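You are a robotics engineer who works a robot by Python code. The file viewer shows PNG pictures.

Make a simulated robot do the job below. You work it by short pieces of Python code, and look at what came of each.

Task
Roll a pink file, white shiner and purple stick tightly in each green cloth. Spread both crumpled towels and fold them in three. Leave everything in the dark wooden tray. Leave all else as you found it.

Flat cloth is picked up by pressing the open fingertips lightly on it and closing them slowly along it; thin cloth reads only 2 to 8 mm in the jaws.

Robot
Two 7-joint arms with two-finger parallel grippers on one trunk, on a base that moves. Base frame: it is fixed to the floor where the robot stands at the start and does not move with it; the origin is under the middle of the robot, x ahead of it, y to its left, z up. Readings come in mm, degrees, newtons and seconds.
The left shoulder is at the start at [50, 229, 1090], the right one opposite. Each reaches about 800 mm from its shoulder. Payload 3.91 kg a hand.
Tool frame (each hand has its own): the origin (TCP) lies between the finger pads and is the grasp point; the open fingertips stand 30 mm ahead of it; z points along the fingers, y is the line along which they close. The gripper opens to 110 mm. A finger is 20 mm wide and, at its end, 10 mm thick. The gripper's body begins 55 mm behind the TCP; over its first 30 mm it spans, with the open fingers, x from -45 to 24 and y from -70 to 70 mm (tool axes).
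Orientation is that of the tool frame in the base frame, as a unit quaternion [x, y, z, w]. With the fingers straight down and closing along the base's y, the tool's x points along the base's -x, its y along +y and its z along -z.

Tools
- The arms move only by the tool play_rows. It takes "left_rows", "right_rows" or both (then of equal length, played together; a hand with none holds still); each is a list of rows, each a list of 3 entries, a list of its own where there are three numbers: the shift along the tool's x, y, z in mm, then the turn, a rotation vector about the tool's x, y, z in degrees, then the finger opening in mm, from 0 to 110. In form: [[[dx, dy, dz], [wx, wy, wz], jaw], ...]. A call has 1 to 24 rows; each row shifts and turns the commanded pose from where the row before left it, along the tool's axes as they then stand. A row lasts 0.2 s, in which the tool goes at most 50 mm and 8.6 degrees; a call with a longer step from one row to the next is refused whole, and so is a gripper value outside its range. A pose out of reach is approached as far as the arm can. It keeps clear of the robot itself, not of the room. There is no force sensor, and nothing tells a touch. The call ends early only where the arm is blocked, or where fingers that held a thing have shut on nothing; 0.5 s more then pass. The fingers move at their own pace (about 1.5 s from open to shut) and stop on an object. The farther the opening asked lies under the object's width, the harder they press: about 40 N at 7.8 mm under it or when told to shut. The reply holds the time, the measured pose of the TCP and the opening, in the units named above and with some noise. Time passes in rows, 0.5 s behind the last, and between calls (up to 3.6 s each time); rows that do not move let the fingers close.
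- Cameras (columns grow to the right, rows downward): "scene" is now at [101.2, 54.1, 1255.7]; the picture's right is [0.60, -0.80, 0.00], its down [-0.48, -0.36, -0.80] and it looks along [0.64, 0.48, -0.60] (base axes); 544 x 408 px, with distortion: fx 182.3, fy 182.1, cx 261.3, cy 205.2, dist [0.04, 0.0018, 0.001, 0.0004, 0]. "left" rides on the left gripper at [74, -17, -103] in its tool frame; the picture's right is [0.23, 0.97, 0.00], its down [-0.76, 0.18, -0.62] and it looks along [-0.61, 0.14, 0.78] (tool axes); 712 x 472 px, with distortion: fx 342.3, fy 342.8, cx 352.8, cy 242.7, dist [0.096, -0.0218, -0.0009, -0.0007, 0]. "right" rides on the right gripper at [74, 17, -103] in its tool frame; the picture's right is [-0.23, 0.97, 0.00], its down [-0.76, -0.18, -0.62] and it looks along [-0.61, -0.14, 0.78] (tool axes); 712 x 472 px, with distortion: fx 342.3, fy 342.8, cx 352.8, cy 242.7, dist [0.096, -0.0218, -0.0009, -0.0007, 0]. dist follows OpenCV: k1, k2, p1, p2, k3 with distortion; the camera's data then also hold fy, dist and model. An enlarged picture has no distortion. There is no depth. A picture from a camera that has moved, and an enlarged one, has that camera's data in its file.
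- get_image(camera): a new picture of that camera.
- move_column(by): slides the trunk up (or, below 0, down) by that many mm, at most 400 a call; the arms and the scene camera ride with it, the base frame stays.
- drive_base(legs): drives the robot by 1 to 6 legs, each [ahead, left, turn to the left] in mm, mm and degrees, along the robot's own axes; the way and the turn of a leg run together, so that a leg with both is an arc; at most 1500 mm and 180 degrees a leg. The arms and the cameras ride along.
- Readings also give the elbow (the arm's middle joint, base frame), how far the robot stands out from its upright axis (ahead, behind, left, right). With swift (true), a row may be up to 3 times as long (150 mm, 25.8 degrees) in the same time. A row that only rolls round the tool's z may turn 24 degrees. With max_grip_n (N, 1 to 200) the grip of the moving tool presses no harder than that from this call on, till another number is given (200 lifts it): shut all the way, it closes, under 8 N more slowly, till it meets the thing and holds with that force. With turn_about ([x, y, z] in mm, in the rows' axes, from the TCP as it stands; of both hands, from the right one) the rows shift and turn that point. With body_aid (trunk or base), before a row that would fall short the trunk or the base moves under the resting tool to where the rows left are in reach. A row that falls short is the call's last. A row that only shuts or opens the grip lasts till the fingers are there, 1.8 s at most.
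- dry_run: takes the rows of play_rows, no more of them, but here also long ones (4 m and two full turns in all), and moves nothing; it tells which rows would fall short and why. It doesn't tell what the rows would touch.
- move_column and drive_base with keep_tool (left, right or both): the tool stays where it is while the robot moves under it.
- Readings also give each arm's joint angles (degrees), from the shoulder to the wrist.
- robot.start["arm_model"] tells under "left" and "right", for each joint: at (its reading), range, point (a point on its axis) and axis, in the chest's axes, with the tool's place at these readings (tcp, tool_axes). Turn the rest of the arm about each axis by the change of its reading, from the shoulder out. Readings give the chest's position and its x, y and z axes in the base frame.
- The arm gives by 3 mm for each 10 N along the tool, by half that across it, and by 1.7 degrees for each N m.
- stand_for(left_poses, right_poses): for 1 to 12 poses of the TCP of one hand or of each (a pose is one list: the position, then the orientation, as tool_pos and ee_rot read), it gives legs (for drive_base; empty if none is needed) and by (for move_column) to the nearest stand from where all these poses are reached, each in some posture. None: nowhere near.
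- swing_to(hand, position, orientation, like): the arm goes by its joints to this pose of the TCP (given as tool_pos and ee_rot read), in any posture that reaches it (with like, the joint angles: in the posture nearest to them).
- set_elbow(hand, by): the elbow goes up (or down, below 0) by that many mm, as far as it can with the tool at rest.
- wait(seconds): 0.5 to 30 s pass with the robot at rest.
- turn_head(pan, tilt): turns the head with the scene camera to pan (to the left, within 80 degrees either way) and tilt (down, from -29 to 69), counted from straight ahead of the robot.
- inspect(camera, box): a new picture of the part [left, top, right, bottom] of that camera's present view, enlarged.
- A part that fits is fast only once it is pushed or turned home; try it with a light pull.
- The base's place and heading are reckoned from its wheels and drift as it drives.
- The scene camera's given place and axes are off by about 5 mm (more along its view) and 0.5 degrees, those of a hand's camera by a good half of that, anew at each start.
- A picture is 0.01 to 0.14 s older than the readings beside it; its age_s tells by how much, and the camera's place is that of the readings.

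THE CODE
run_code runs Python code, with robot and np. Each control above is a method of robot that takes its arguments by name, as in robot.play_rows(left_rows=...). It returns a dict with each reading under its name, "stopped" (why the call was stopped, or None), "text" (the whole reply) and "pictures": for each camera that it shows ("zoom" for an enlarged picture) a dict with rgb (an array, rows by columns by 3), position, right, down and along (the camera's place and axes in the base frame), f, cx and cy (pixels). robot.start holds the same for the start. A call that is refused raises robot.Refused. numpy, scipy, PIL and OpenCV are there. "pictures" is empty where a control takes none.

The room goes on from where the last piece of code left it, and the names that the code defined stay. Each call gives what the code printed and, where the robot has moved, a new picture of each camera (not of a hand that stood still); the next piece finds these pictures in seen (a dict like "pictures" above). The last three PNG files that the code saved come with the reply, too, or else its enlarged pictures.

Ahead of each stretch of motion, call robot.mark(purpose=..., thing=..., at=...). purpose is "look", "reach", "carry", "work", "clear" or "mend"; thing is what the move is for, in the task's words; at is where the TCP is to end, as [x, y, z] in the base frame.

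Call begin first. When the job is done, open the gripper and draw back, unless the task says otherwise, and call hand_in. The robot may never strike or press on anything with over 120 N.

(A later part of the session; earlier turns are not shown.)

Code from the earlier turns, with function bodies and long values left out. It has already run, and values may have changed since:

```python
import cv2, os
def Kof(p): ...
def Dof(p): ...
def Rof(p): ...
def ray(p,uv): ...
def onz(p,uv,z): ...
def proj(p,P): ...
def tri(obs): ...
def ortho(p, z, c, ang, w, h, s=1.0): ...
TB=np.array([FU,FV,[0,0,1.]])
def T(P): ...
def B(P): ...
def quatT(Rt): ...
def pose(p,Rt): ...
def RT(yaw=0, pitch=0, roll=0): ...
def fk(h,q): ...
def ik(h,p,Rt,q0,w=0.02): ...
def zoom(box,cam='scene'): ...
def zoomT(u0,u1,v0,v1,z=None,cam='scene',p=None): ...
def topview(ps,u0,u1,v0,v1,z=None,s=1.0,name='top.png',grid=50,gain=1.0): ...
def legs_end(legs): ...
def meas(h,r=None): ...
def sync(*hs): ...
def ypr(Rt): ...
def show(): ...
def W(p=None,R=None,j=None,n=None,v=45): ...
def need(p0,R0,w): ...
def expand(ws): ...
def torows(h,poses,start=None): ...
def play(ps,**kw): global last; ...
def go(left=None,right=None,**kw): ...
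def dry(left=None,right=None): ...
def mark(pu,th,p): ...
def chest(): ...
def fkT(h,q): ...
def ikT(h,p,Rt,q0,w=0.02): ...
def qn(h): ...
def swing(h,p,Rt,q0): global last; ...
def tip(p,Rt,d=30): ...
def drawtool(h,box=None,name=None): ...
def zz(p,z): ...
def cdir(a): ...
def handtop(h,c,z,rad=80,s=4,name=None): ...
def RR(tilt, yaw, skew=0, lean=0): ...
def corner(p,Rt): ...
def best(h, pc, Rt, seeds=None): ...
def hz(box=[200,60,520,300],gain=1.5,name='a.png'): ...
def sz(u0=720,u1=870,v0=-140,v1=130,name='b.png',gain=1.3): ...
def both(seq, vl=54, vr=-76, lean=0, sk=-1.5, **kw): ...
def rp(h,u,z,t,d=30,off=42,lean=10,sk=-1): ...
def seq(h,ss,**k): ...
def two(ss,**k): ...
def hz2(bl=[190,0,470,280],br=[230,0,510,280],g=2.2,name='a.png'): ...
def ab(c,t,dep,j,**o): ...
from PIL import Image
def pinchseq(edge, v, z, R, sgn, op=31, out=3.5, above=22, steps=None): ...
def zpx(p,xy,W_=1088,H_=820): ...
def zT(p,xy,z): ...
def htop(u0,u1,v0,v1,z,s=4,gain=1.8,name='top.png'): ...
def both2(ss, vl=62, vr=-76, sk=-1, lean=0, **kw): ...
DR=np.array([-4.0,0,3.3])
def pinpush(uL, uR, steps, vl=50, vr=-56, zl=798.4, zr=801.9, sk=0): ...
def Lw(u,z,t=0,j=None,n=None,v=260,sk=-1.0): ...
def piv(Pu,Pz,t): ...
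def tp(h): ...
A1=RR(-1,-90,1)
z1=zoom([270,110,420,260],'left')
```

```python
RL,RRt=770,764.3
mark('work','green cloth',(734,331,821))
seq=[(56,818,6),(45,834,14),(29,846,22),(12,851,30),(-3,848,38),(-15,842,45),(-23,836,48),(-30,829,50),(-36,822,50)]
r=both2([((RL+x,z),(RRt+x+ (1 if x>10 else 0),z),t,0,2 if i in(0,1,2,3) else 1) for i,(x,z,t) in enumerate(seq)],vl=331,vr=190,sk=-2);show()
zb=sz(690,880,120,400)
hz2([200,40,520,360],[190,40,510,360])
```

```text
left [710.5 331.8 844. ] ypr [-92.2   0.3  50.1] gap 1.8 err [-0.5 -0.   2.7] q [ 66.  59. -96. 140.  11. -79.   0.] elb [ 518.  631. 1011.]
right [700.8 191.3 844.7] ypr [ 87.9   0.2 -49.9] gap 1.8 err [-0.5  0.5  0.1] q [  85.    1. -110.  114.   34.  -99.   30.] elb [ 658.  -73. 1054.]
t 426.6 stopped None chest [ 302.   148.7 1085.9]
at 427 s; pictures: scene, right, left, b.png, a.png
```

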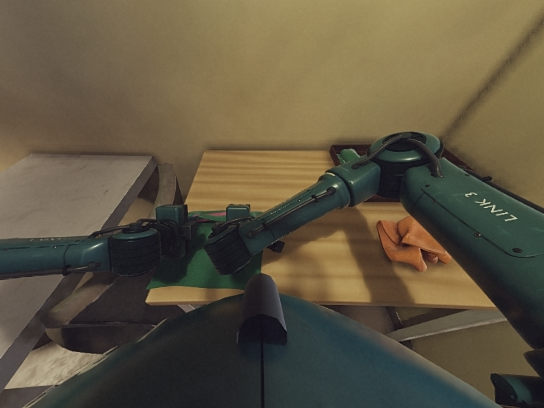

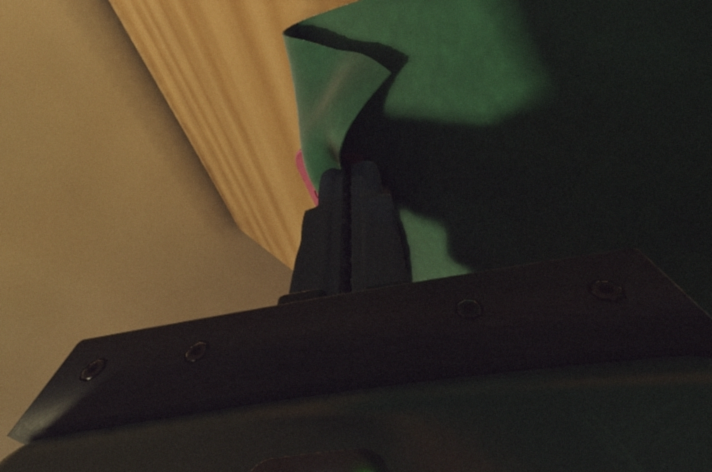

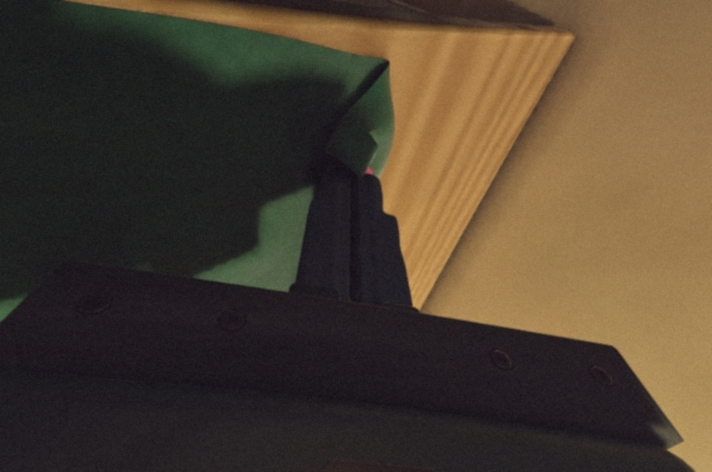

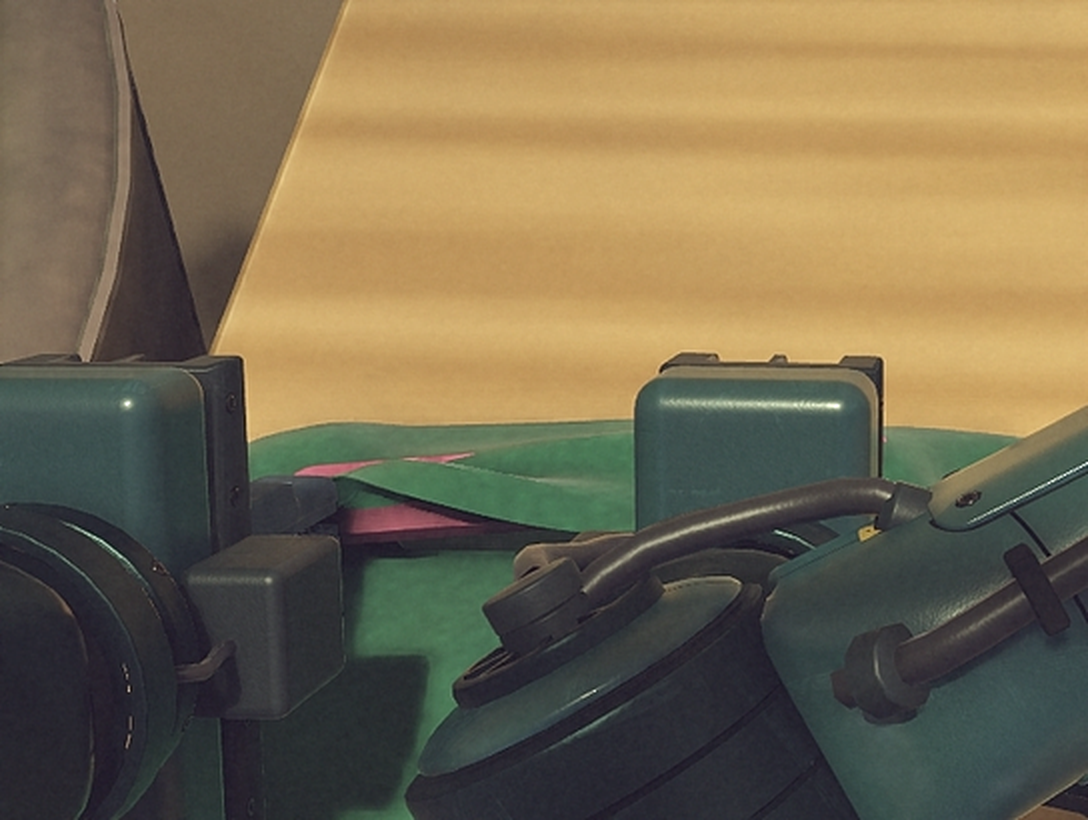

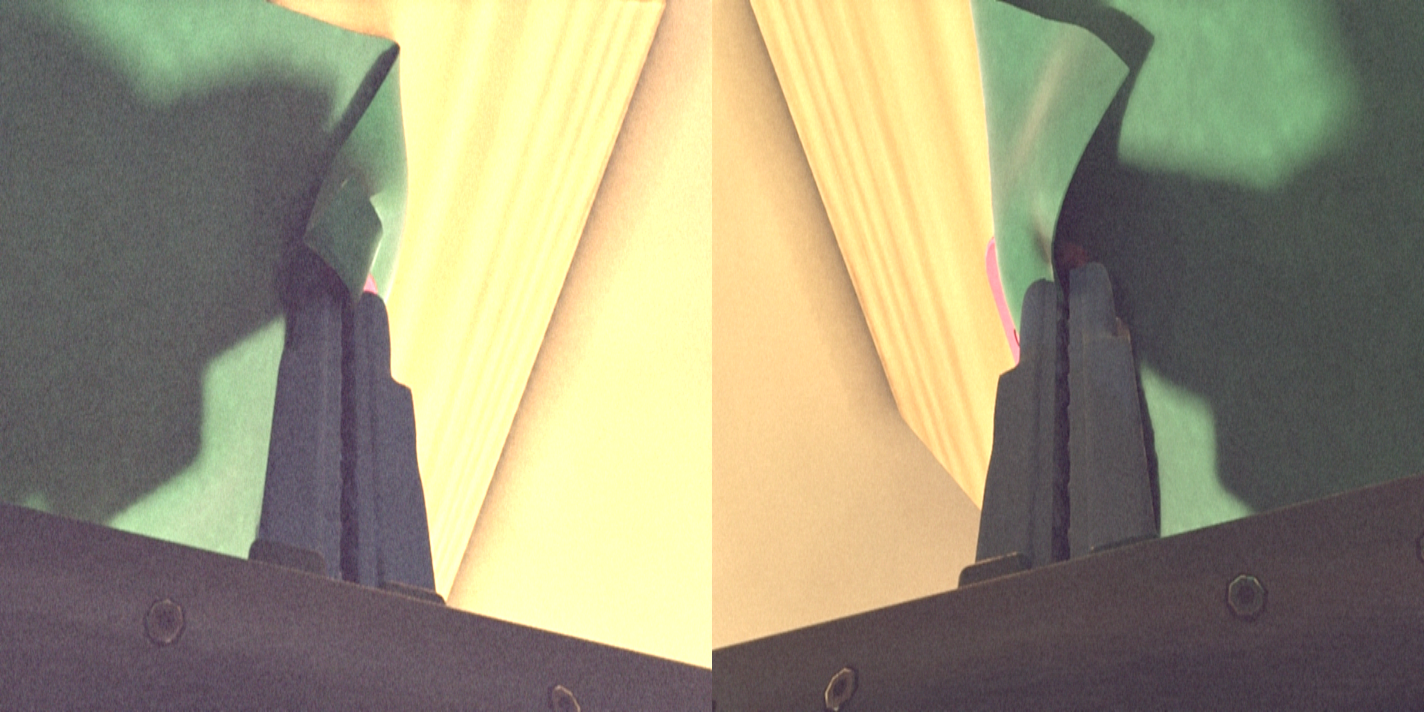

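```python
mark('clear','green cloth',(690,331,860))
r=both2([((RL-36,824),(RRt-36,822.5),50,10,1),((RL-36,824),(RRt-36,822.5),50,10,1),((RL-46,821),(RRt-46,820),50,10,1),((RL-58,818),(RRt-58,818),48,10,1),((RL-72,818),(RRt-72,818),42,12,1),((RL-88,835),(RRt-88,835),28,20,2),((RL-100,850),(RRt-100,850),8,32,3)],vl=331,vr=190,sk=-2);show()
zb=sz(690,880,120,400)
htop(660,850,130,386,815,s=4)
```

```text
left [665.2 331.5 880.4] ypr [-91.9  -0.1   8.2] gap 31.7 err [-0.6  0.3  0.7] q [ 80.  55. -83. 131.  77. -91. -16.] elb [ 548.  619. 1055.]
right [656.2 190.6 882.3] ypr [88.   0.3 -7.9] gap 32.0 err [ 0.1  0.4 -0.7] q [ 82.   8. -86. 108.  75. -97.  10.] elb [ 656. -108. 1043.]
t 430.6 stopped None chest [ 302.   148.8 1086.7]
at 431 s; pictures: scene, right, left, b.png, top.png
```

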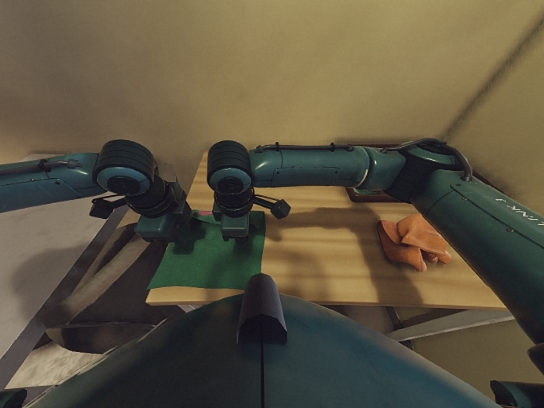

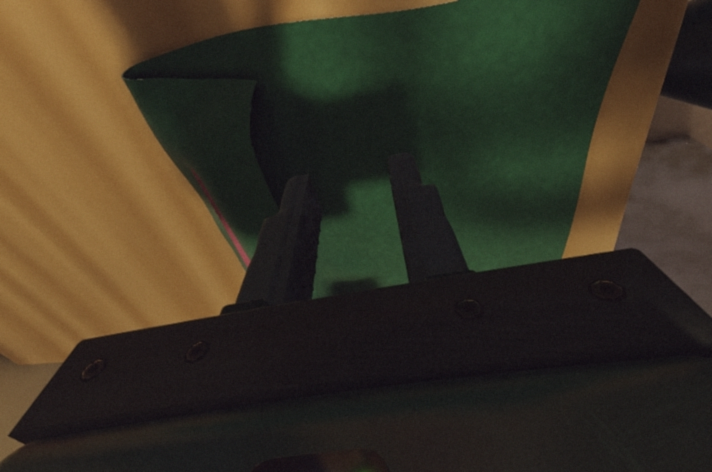

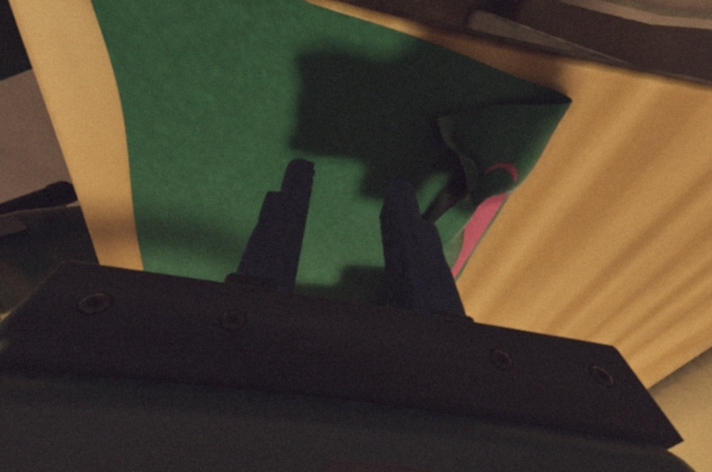

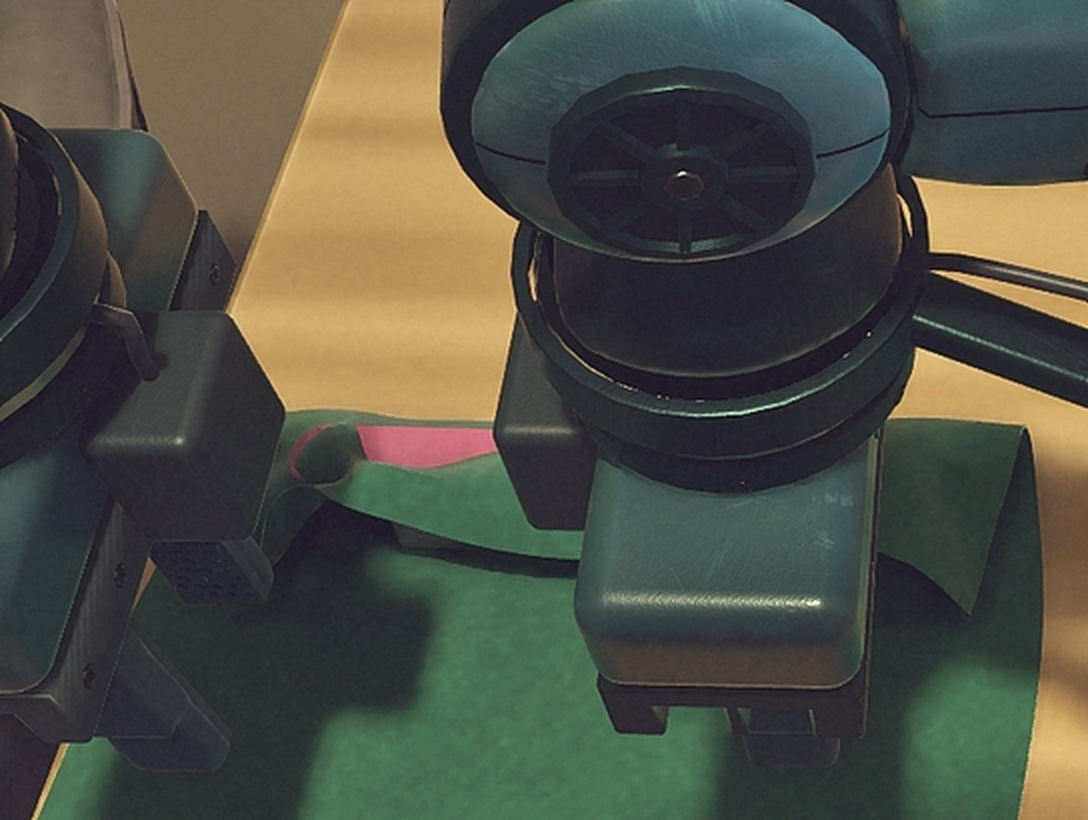

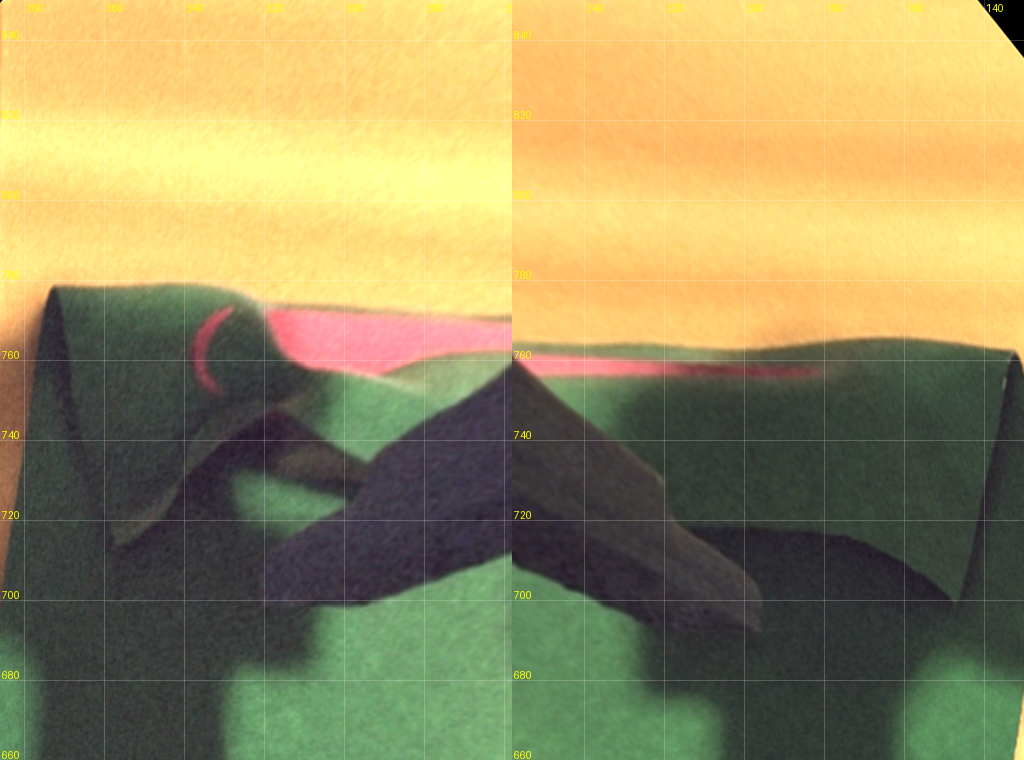

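```python
hz2([400,90,600,290],[110,90,310,290],g=2.6)
zb=sz(725,790,270,370,gain=1.6)
```

```text
at 431 s; pictures: a.png, b.png
```

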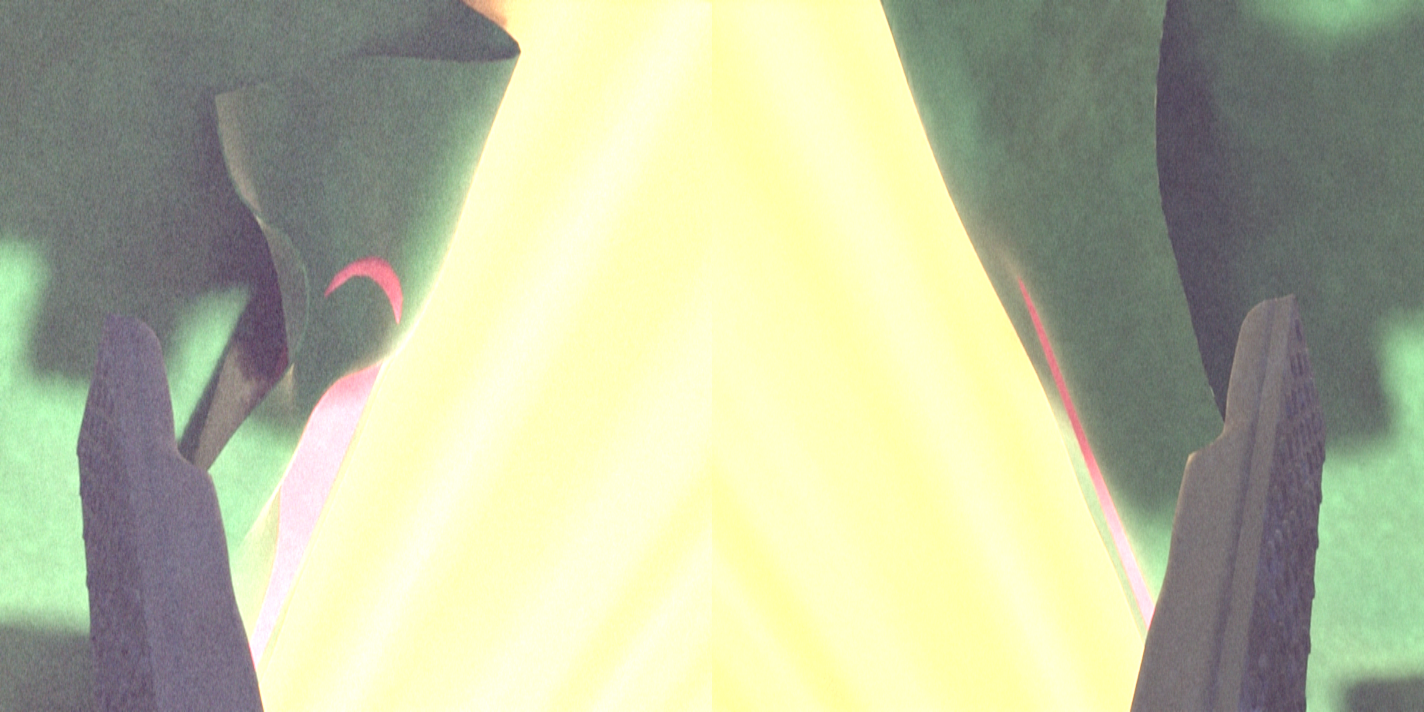

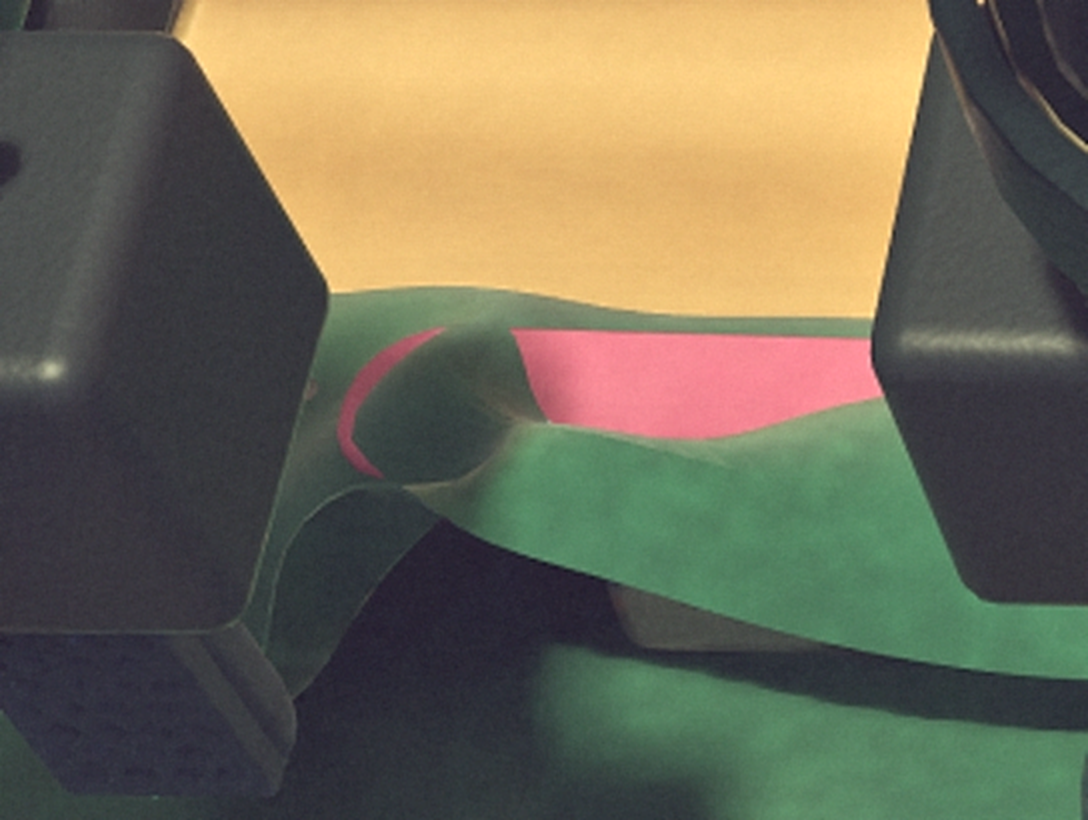

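```python
z1=zoom([400,90,600,290],'left')
print(z1['rgb'].shape, zb['rgb'].shape)
def zray(pic,px,size):
    h,w=pic['rgb'].shape[:2];x=px[0]*w/size[0];y=px[1]*h/size[1]
    d=np.array(pic['along'])+np.array(pic['right'])*(x-pic['cx'])/pic['f']+np.array(pic['down'])*(y-pic['cy'])/pic['f']
    return T(pic['position']),TB@(d/np.linalg.norm(d))
def tri2(a,b):
    (p,d),(q,e)=a,b
    M=np.array([d,-e]).T;s=np.linalg.lstsq(M,q-p,rcond=None)[0];x=p+s[0]*d;y=q+s[1]*e
    return (x+y)/2,np.linalg.norm(x-y)
def sh(r,o): return (r[0]+np.array(o),r[1])
for nm,pl_,ps in [('crescent rear',(401,323),(443,328)),('crescent front',(325,296),(381,477)),('pink corner',(381,362),(512,329)),('pink front',(342,374),(549,421)),('edge',(290,362),(400,487))]:
    print(nm,tri2(zray(z1,pl_,(712,712)),sh(zray(zb,ps,(1088,820)),[3,0,0])))
```

```text
(475, 712, 3) (410, 544, 3)
crescent rear (array([763.2, 334. , 827.9]), np.float64(0.5216312823996253))
crescent front (array([742.9, 336. , 827.5]), np.float64(0.642978953669875))
pink corner (array([762.8, 326.5, 827.4]), np.float64(0.39440546193615517))
pink front (array([755.1, 321.8, 823.4]), np.float64(2.788620127905263))
edge (array([733.5, 329.3, 836.9]), np.float64(0.08020745489112831))
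at 431 s; pictures: 882_zoom.png
```

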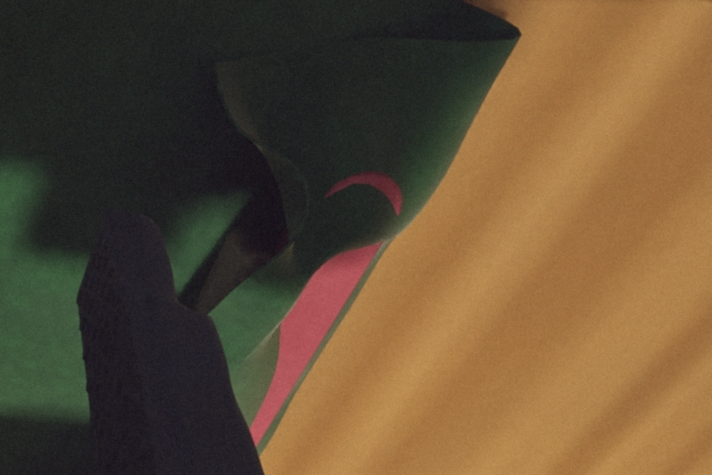

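```python
A2=RR(2,-90,-2);B2=RR(2,90,-2)
p=robot.get_image(camera='scene')['pictures']['scene']
topview([p],520,800,100,420,z=800,s=3,name='a.png',grid=20,gain=1.5)
d=dry(left=[W(tip([620,325,845],A2),A2,32),W(tip([575,325,822],A2),A2,32),W(tip([575,325,798],A2),A2,32)],right=[W(tip([615,190,848],B2),B2,32),W(tip([565,190,825],B2),B2,32),W(tip([565,190,801],B2),B2,32)])
print(d)
```

```text
left hand would fall short: row 2 (row 2: joint 4 at its end (1 is at the shoulder); short by 5.0 mm and 0.0 degrees; another posture of the arm reaches the last pose; with body_aid the robot looks for a place from which the rows are in reach)
None
at 431 s; pictures: scene, a.png
```

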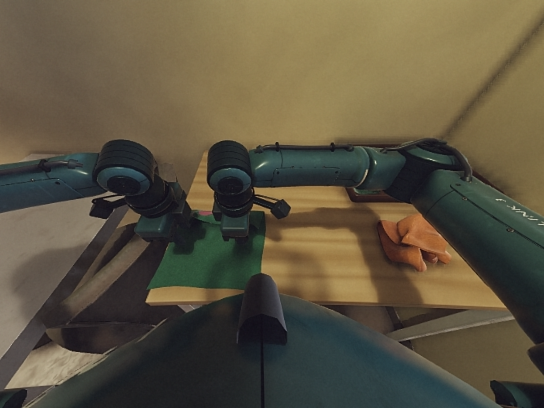

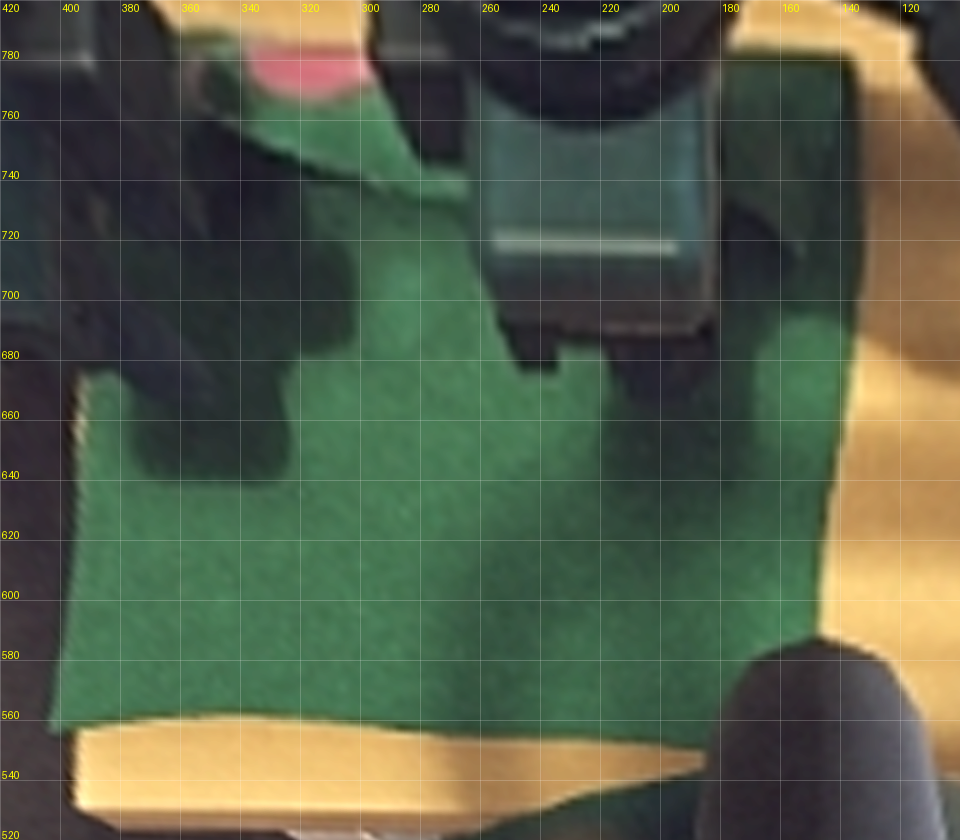

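```python
mark('reach','green cloth',(577,342,820))
last=robot.move_column(by=50,keep_tool='both');sync();show()
A2=RR(2,-90,-3);B2=RR(2,90,-3)
wl=[W(tip([615,337,845],A2),A2,32,n=2),W(tip([577,342,820],A2),A2,32,n=2)];wr=[W(tip([605,202,848],B2),B2,32,n=2),W(tip([563,210,823],B2),B2,32,n=2)]
dry(left=wl,right=wr)
```

```text
left [665.8 331.4 879.6] ypr [-92.   -0.1   8.1] gap 31.7 err [0. 0. 0.] q [ 74.  55. -88. 130.  68. -85. -16.] elb [ 546.  617. 1085.]
right [656.8 189.7 881.6] ypr [88.   0.2 -7.8] gap 32.0 err [0. 0. 0.] q [ 78.   8. -91. 107.  70. -92.  10.] elb [ 652. -110. 1070.]
t 432.0 stopped None chest [ 302.4  148.9 1137. ]
every row is in reach
at 432 s; pictures: scene
```

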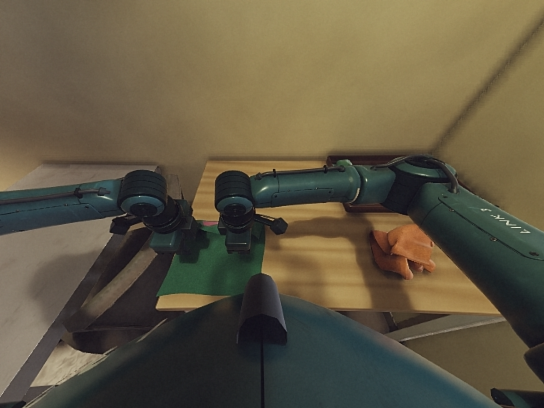

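```python
r=go(left=wl,right=wr);show()
htop(520,720,140,410,799.5,s=4)
```

```text
left [575.6 341.5 851.7] ypr [-93.1   0.2   1.8] gap 31.7 err [-0.4 -0.5  1.7] q [ 68.  61. -92. 142.  65. -85. -10.] elb [ 514.  636. 1072.]
right [561.7 210.8 854.1] ypr [86.9  0.1 -2.3] gap 32.0 err [-0.2  0.8  1.1] q [ 71.   2. -94. 114.  69. -94.  24.] elb [ 643.  -77. 1035.]
t 433.8 stopped None chest [ 302.4  148.9 1136.9]
at 434 s; pictures: scene, right, left, top.png
```

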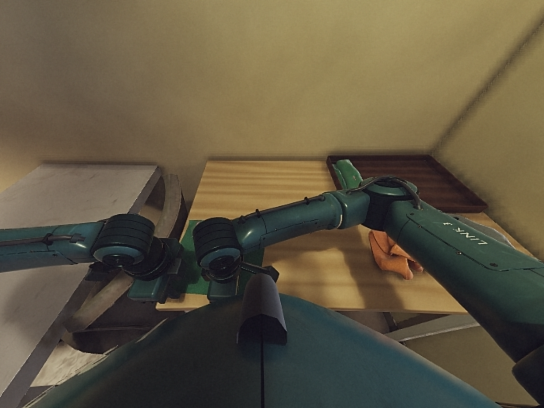

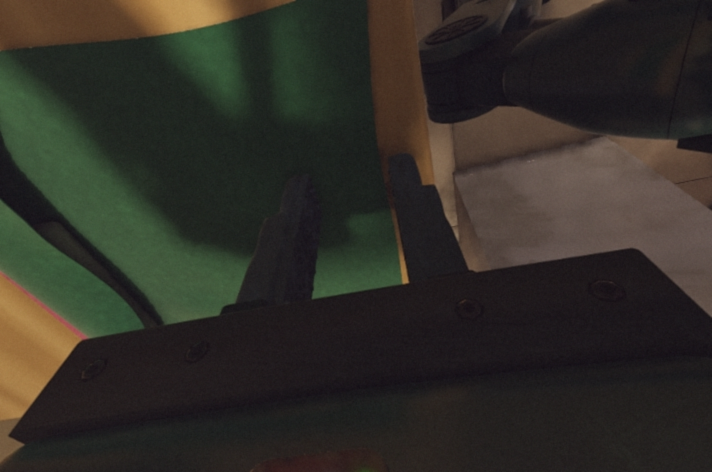

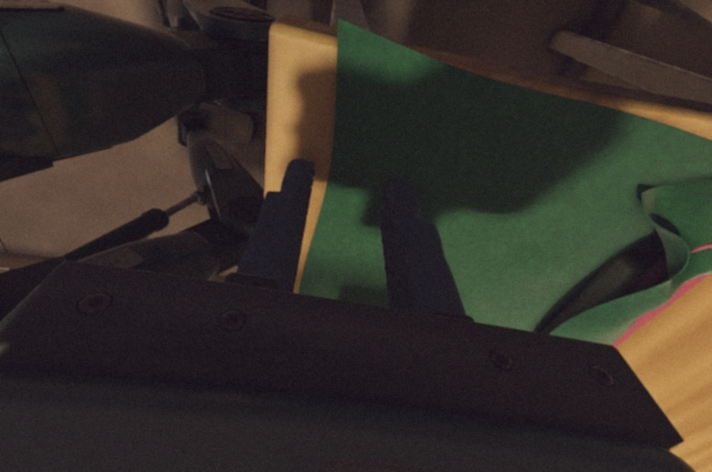

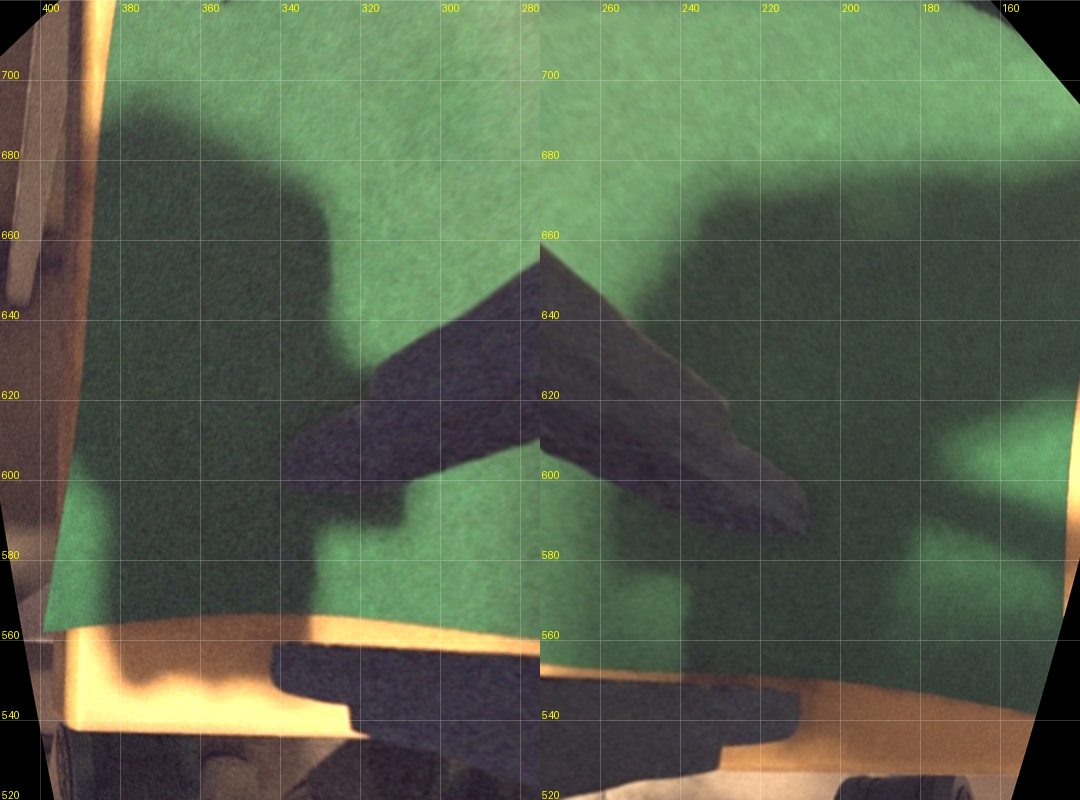

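```python
A2=RR(1.5,-90,-1);B2=RR(1.5,90,-3)
sl=pinchseq(566.5,342,796.4,A2,-1,op=32,out=4,above=12);sr=pinchseq(550.5,210,799.8,B2,-1,op=32,out=4,above=12)
r=go(left=[W(tip([578.5,342,801.5],A2),A2,32,n=2)]+sl[2:4],right=[W(tip([562.5,210,805],B2),B2,32,n=2)]+sr[2:4],max_grip_n=15);show()
```

```text
left [577.2 342.1 829.1] ypr [-91.3   0.1   1.6] gap 31.7 err [-0.5  0.1  2.7] q [ 64.  60. -93. 139.  61. -83.  -9.] elb [ 512.  634. 1062.]
right [561.9 211.1 832.4] ypr [86.9 -0.3 -1.8] gap 32.0 err [0.2 1.  2.6] q [ 69.   2. -97. 111.  66. -92.  22.] elb [ 639.  -76. 1025.]
t 434.7 stopped None chest [ 301.6  148.7 1137.2]
at 435 s; pictures: scene, right, left
```

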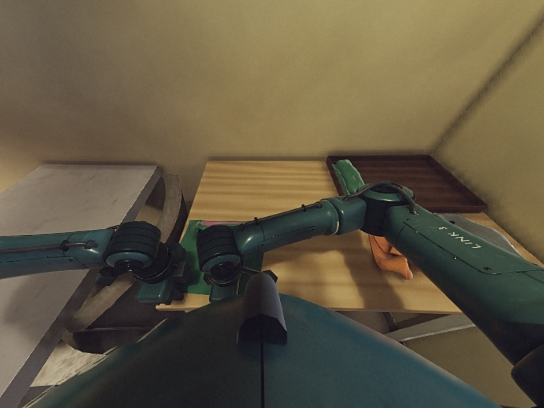

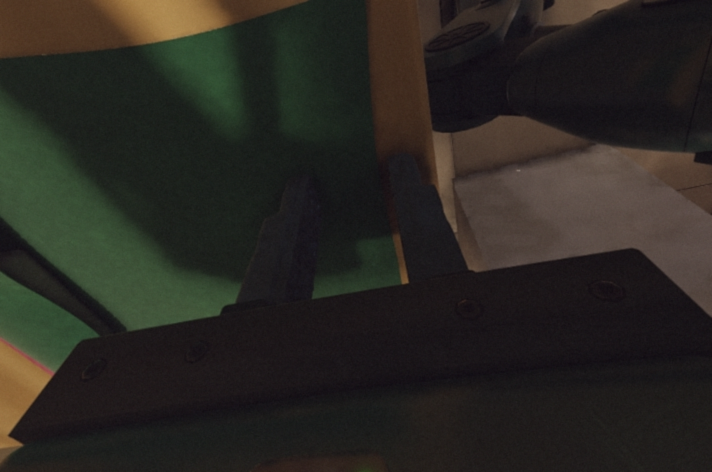

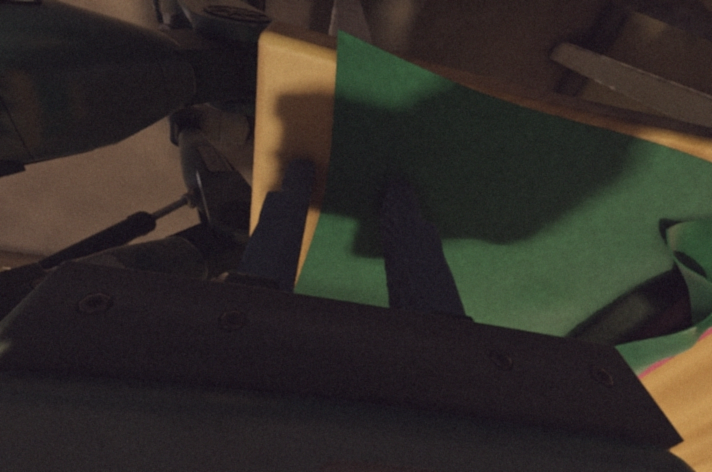

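```python
mark('work','green cloth',(585,342,806))
r=go(left=sl[4:],right=sr[4:],max_grip_n=15);show()
print(tp('left'),tp('right'))
hz2()
```

```text
left [591.  340.7 829.6] ypr [-91.    0.3   1.3] gap 1.8 err [ 0.1 -1.3  3.2] q [ 65.  59. -92. 137.  63. -83. -11.] elb [ 517.  632. 1062.]
right [576.3 211.4 832.8] ypr [86.9  0.3 -1.7] gap 3.1 err [1.3 1.4 3. ] q [ 70.   3. -96. 110.  67. -91.  20.] elb [ 640.  -82. 1027.]
t 436.8 stopped None chest [ 301.7  148.6 1136.9]
[591.7 342.  796.4] [575.7 210.  799.8]
at 437 s; pictures: scene, right, left, a.png
```

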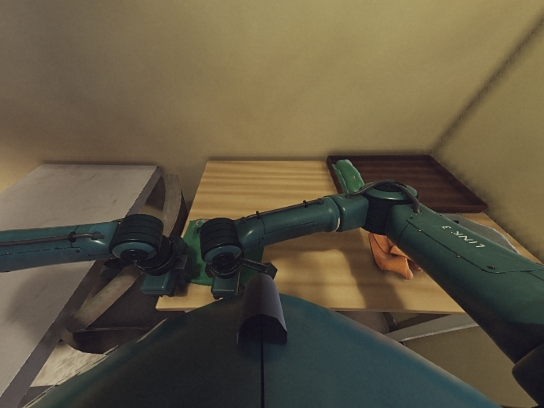

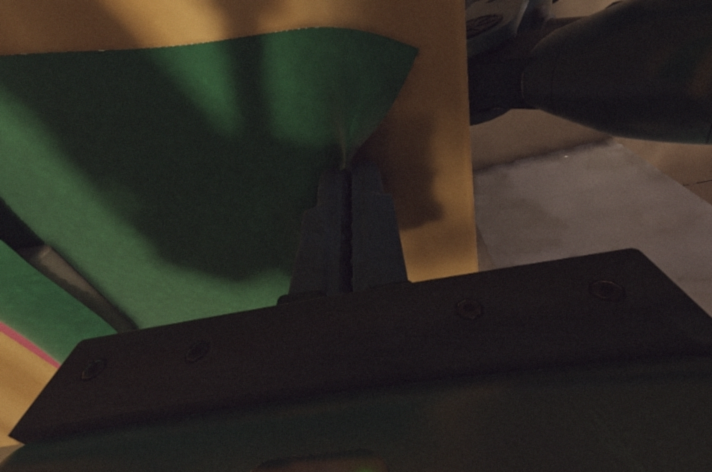

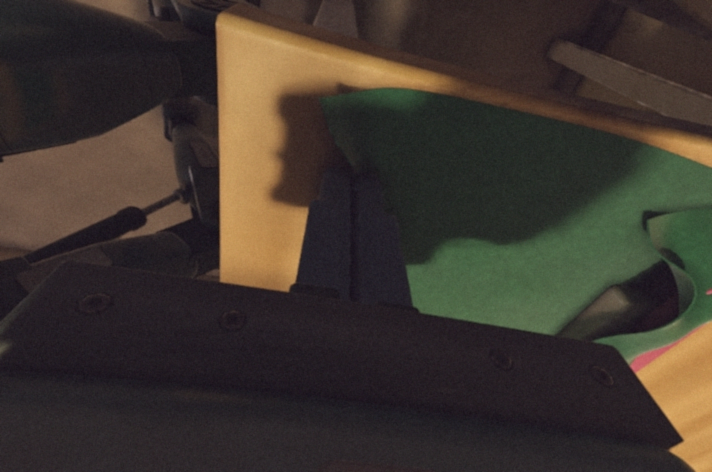

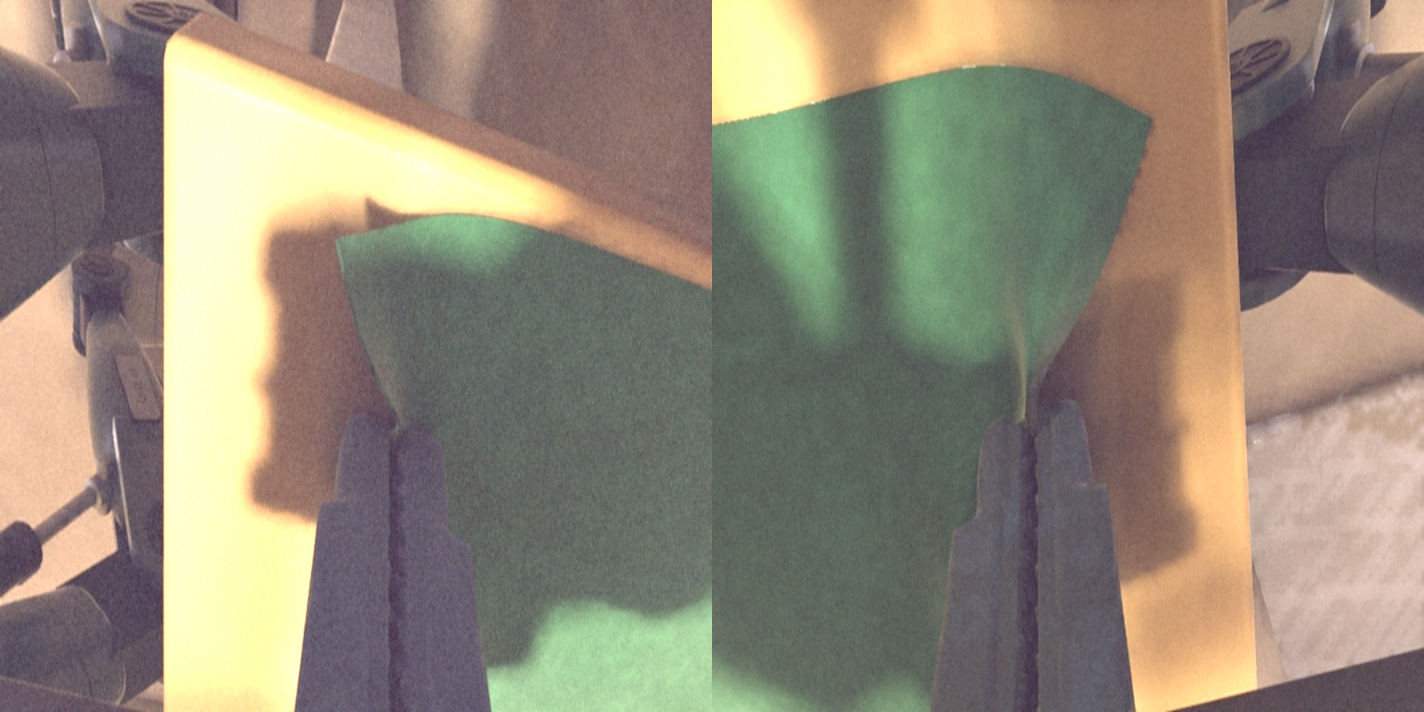

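```python
FL,FR=739,733
pl_=[(-146,808),(-138,835),(-112,884),(-66,923),(-10,938),(40,930),(80,904),(103,868),(111,830),(108,808)]
pr_=[(-152,808),(-144,836),(-117,887),(-69,928),(-10,944),(42,935),(84,908),(108,870),(117,830),(114,808)]
fr=np.array([0,.05,.2,.4,.6,.8,.95,1,1,1])
l=[];r_=[]
for i,((a,za),(b,zb_)) in enumerate(zip(pl_,pr_)):
    A=RR(0,-90,-2);Bq=RR(0,90,-2.5);n=1 if i<2 else 2
    l.append(W(tip([FL+a,342-21*fr[i],za-1],A),A,0,n=n));r_.append(W(tip(np.array([FR+b,210-21*fr[i],zb_-1])+DR,Bq),Bq,0,n=n))
dry(left=l,right=r_)
mark('work','green cloth',(847,321,808))
r=go(left=l,right=r_);show()
zb=sz(690,880,120,400)
htop(690,890,130,386,815,s=4)
```

```text
every row is in reach
left [846.8 318.3 838.9] ypr [-92.    0.5   0. ] gap 1.8 err [-0.2 -2.7  1.9] q [ 75.  31. -85.  76.  78. -84. -47.] elb [ 623.  517. 1065.]
right [843.1 190.6 843.9] ypr [87.6  0.5  0. ] gap 2.1 err [0.1 1.6 3.6] q [ 76.  -5. -85.  49.  76. -85. -34.] elb [ 649.  -38. 1064.]
t 441.0 stopped None chest [ 302.1  148.8 1136.7]
at 441 s; pictures: scene, right, left, b.png, top.png
```

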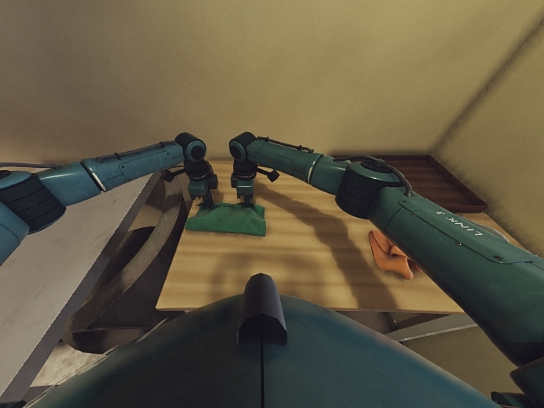

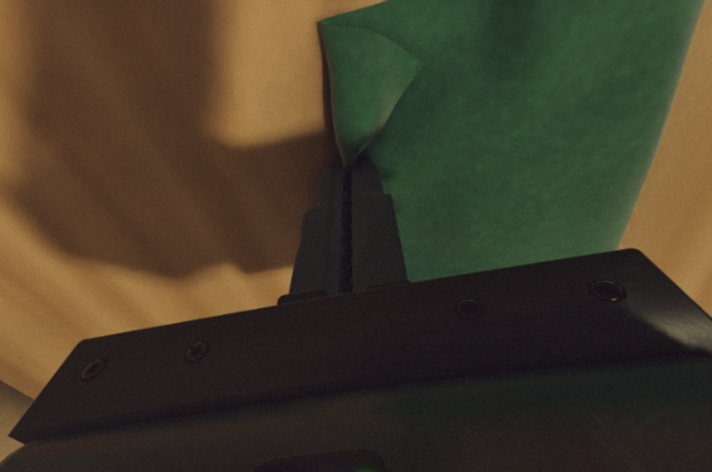

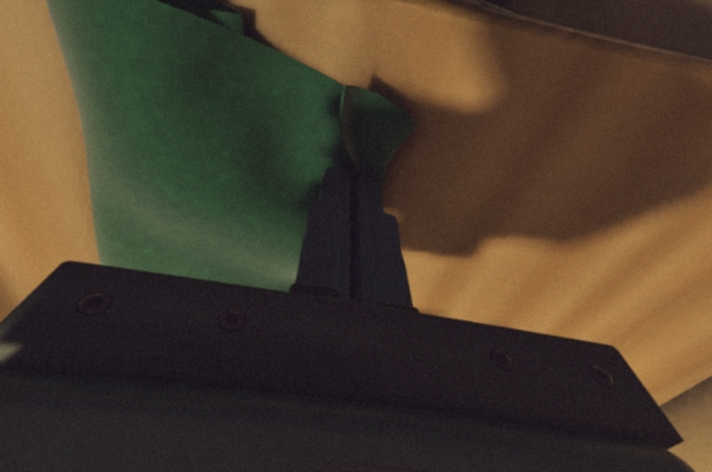

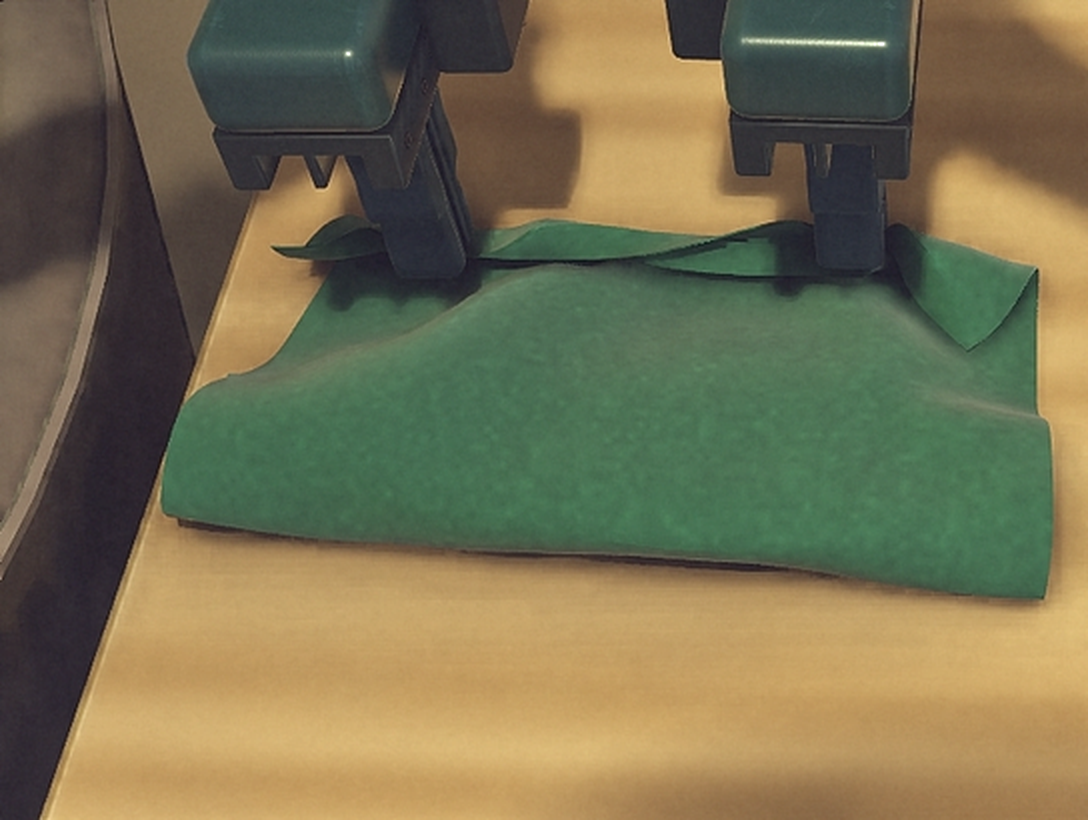

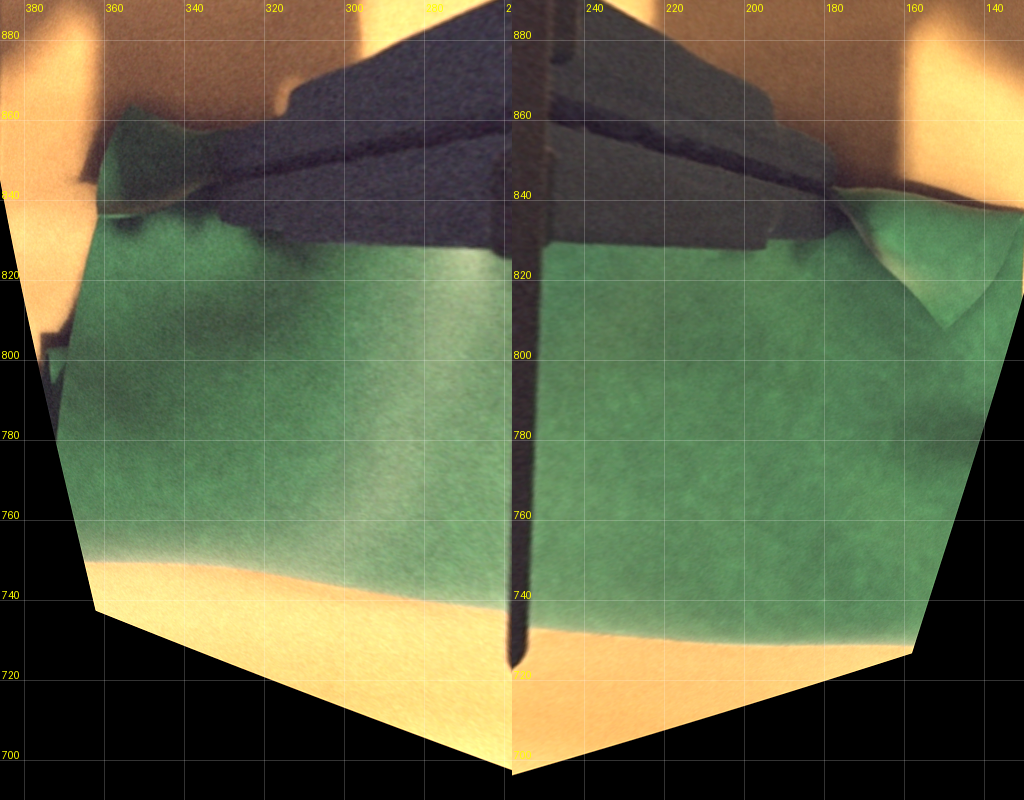

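```python
mark('clear','green cloth',(880,321,803))
r=both2([((848,802),(848,801),0,14,1),((849,801.5),(849,800.5),0,14,1),((862,801.5),(862,800.5),2,14,1),((878,802),(878,801),4,14,1),((890,804),(890,803),6,16,1),((888,830),(888,830),5,25,1),((850,862),(845,862),0,40,2),((810,868),(798,868),0,40,2)],vl=320,vr=190,sk=-4);show()
zb=sz(690,900,120,400)
htop(700,900,130,386,815,s=4)
```

```text
left [809.8 320.  898.4] ypr [-94.    0.2  -0. ] gap 40.3 err [-0.2 -0.   0.4] q [ 80.  37. -84.  90.  82. -89. -41.] elb [ 612.  547. 1094.]
right [794.4 189.6 902.7] ypr [85.8  0.  -0.3] gap 40.3 err [ 0.4 -0.4  1.4] q [ 80.   2. -83.  70.  78. -92. -19.] elb [ 656.  -78. 1084.]
t 444.0 stopped None chest [ 302.2  148.9 1136.8]
at 444 s; pictures: scene, right, left, b.png, top.png
```

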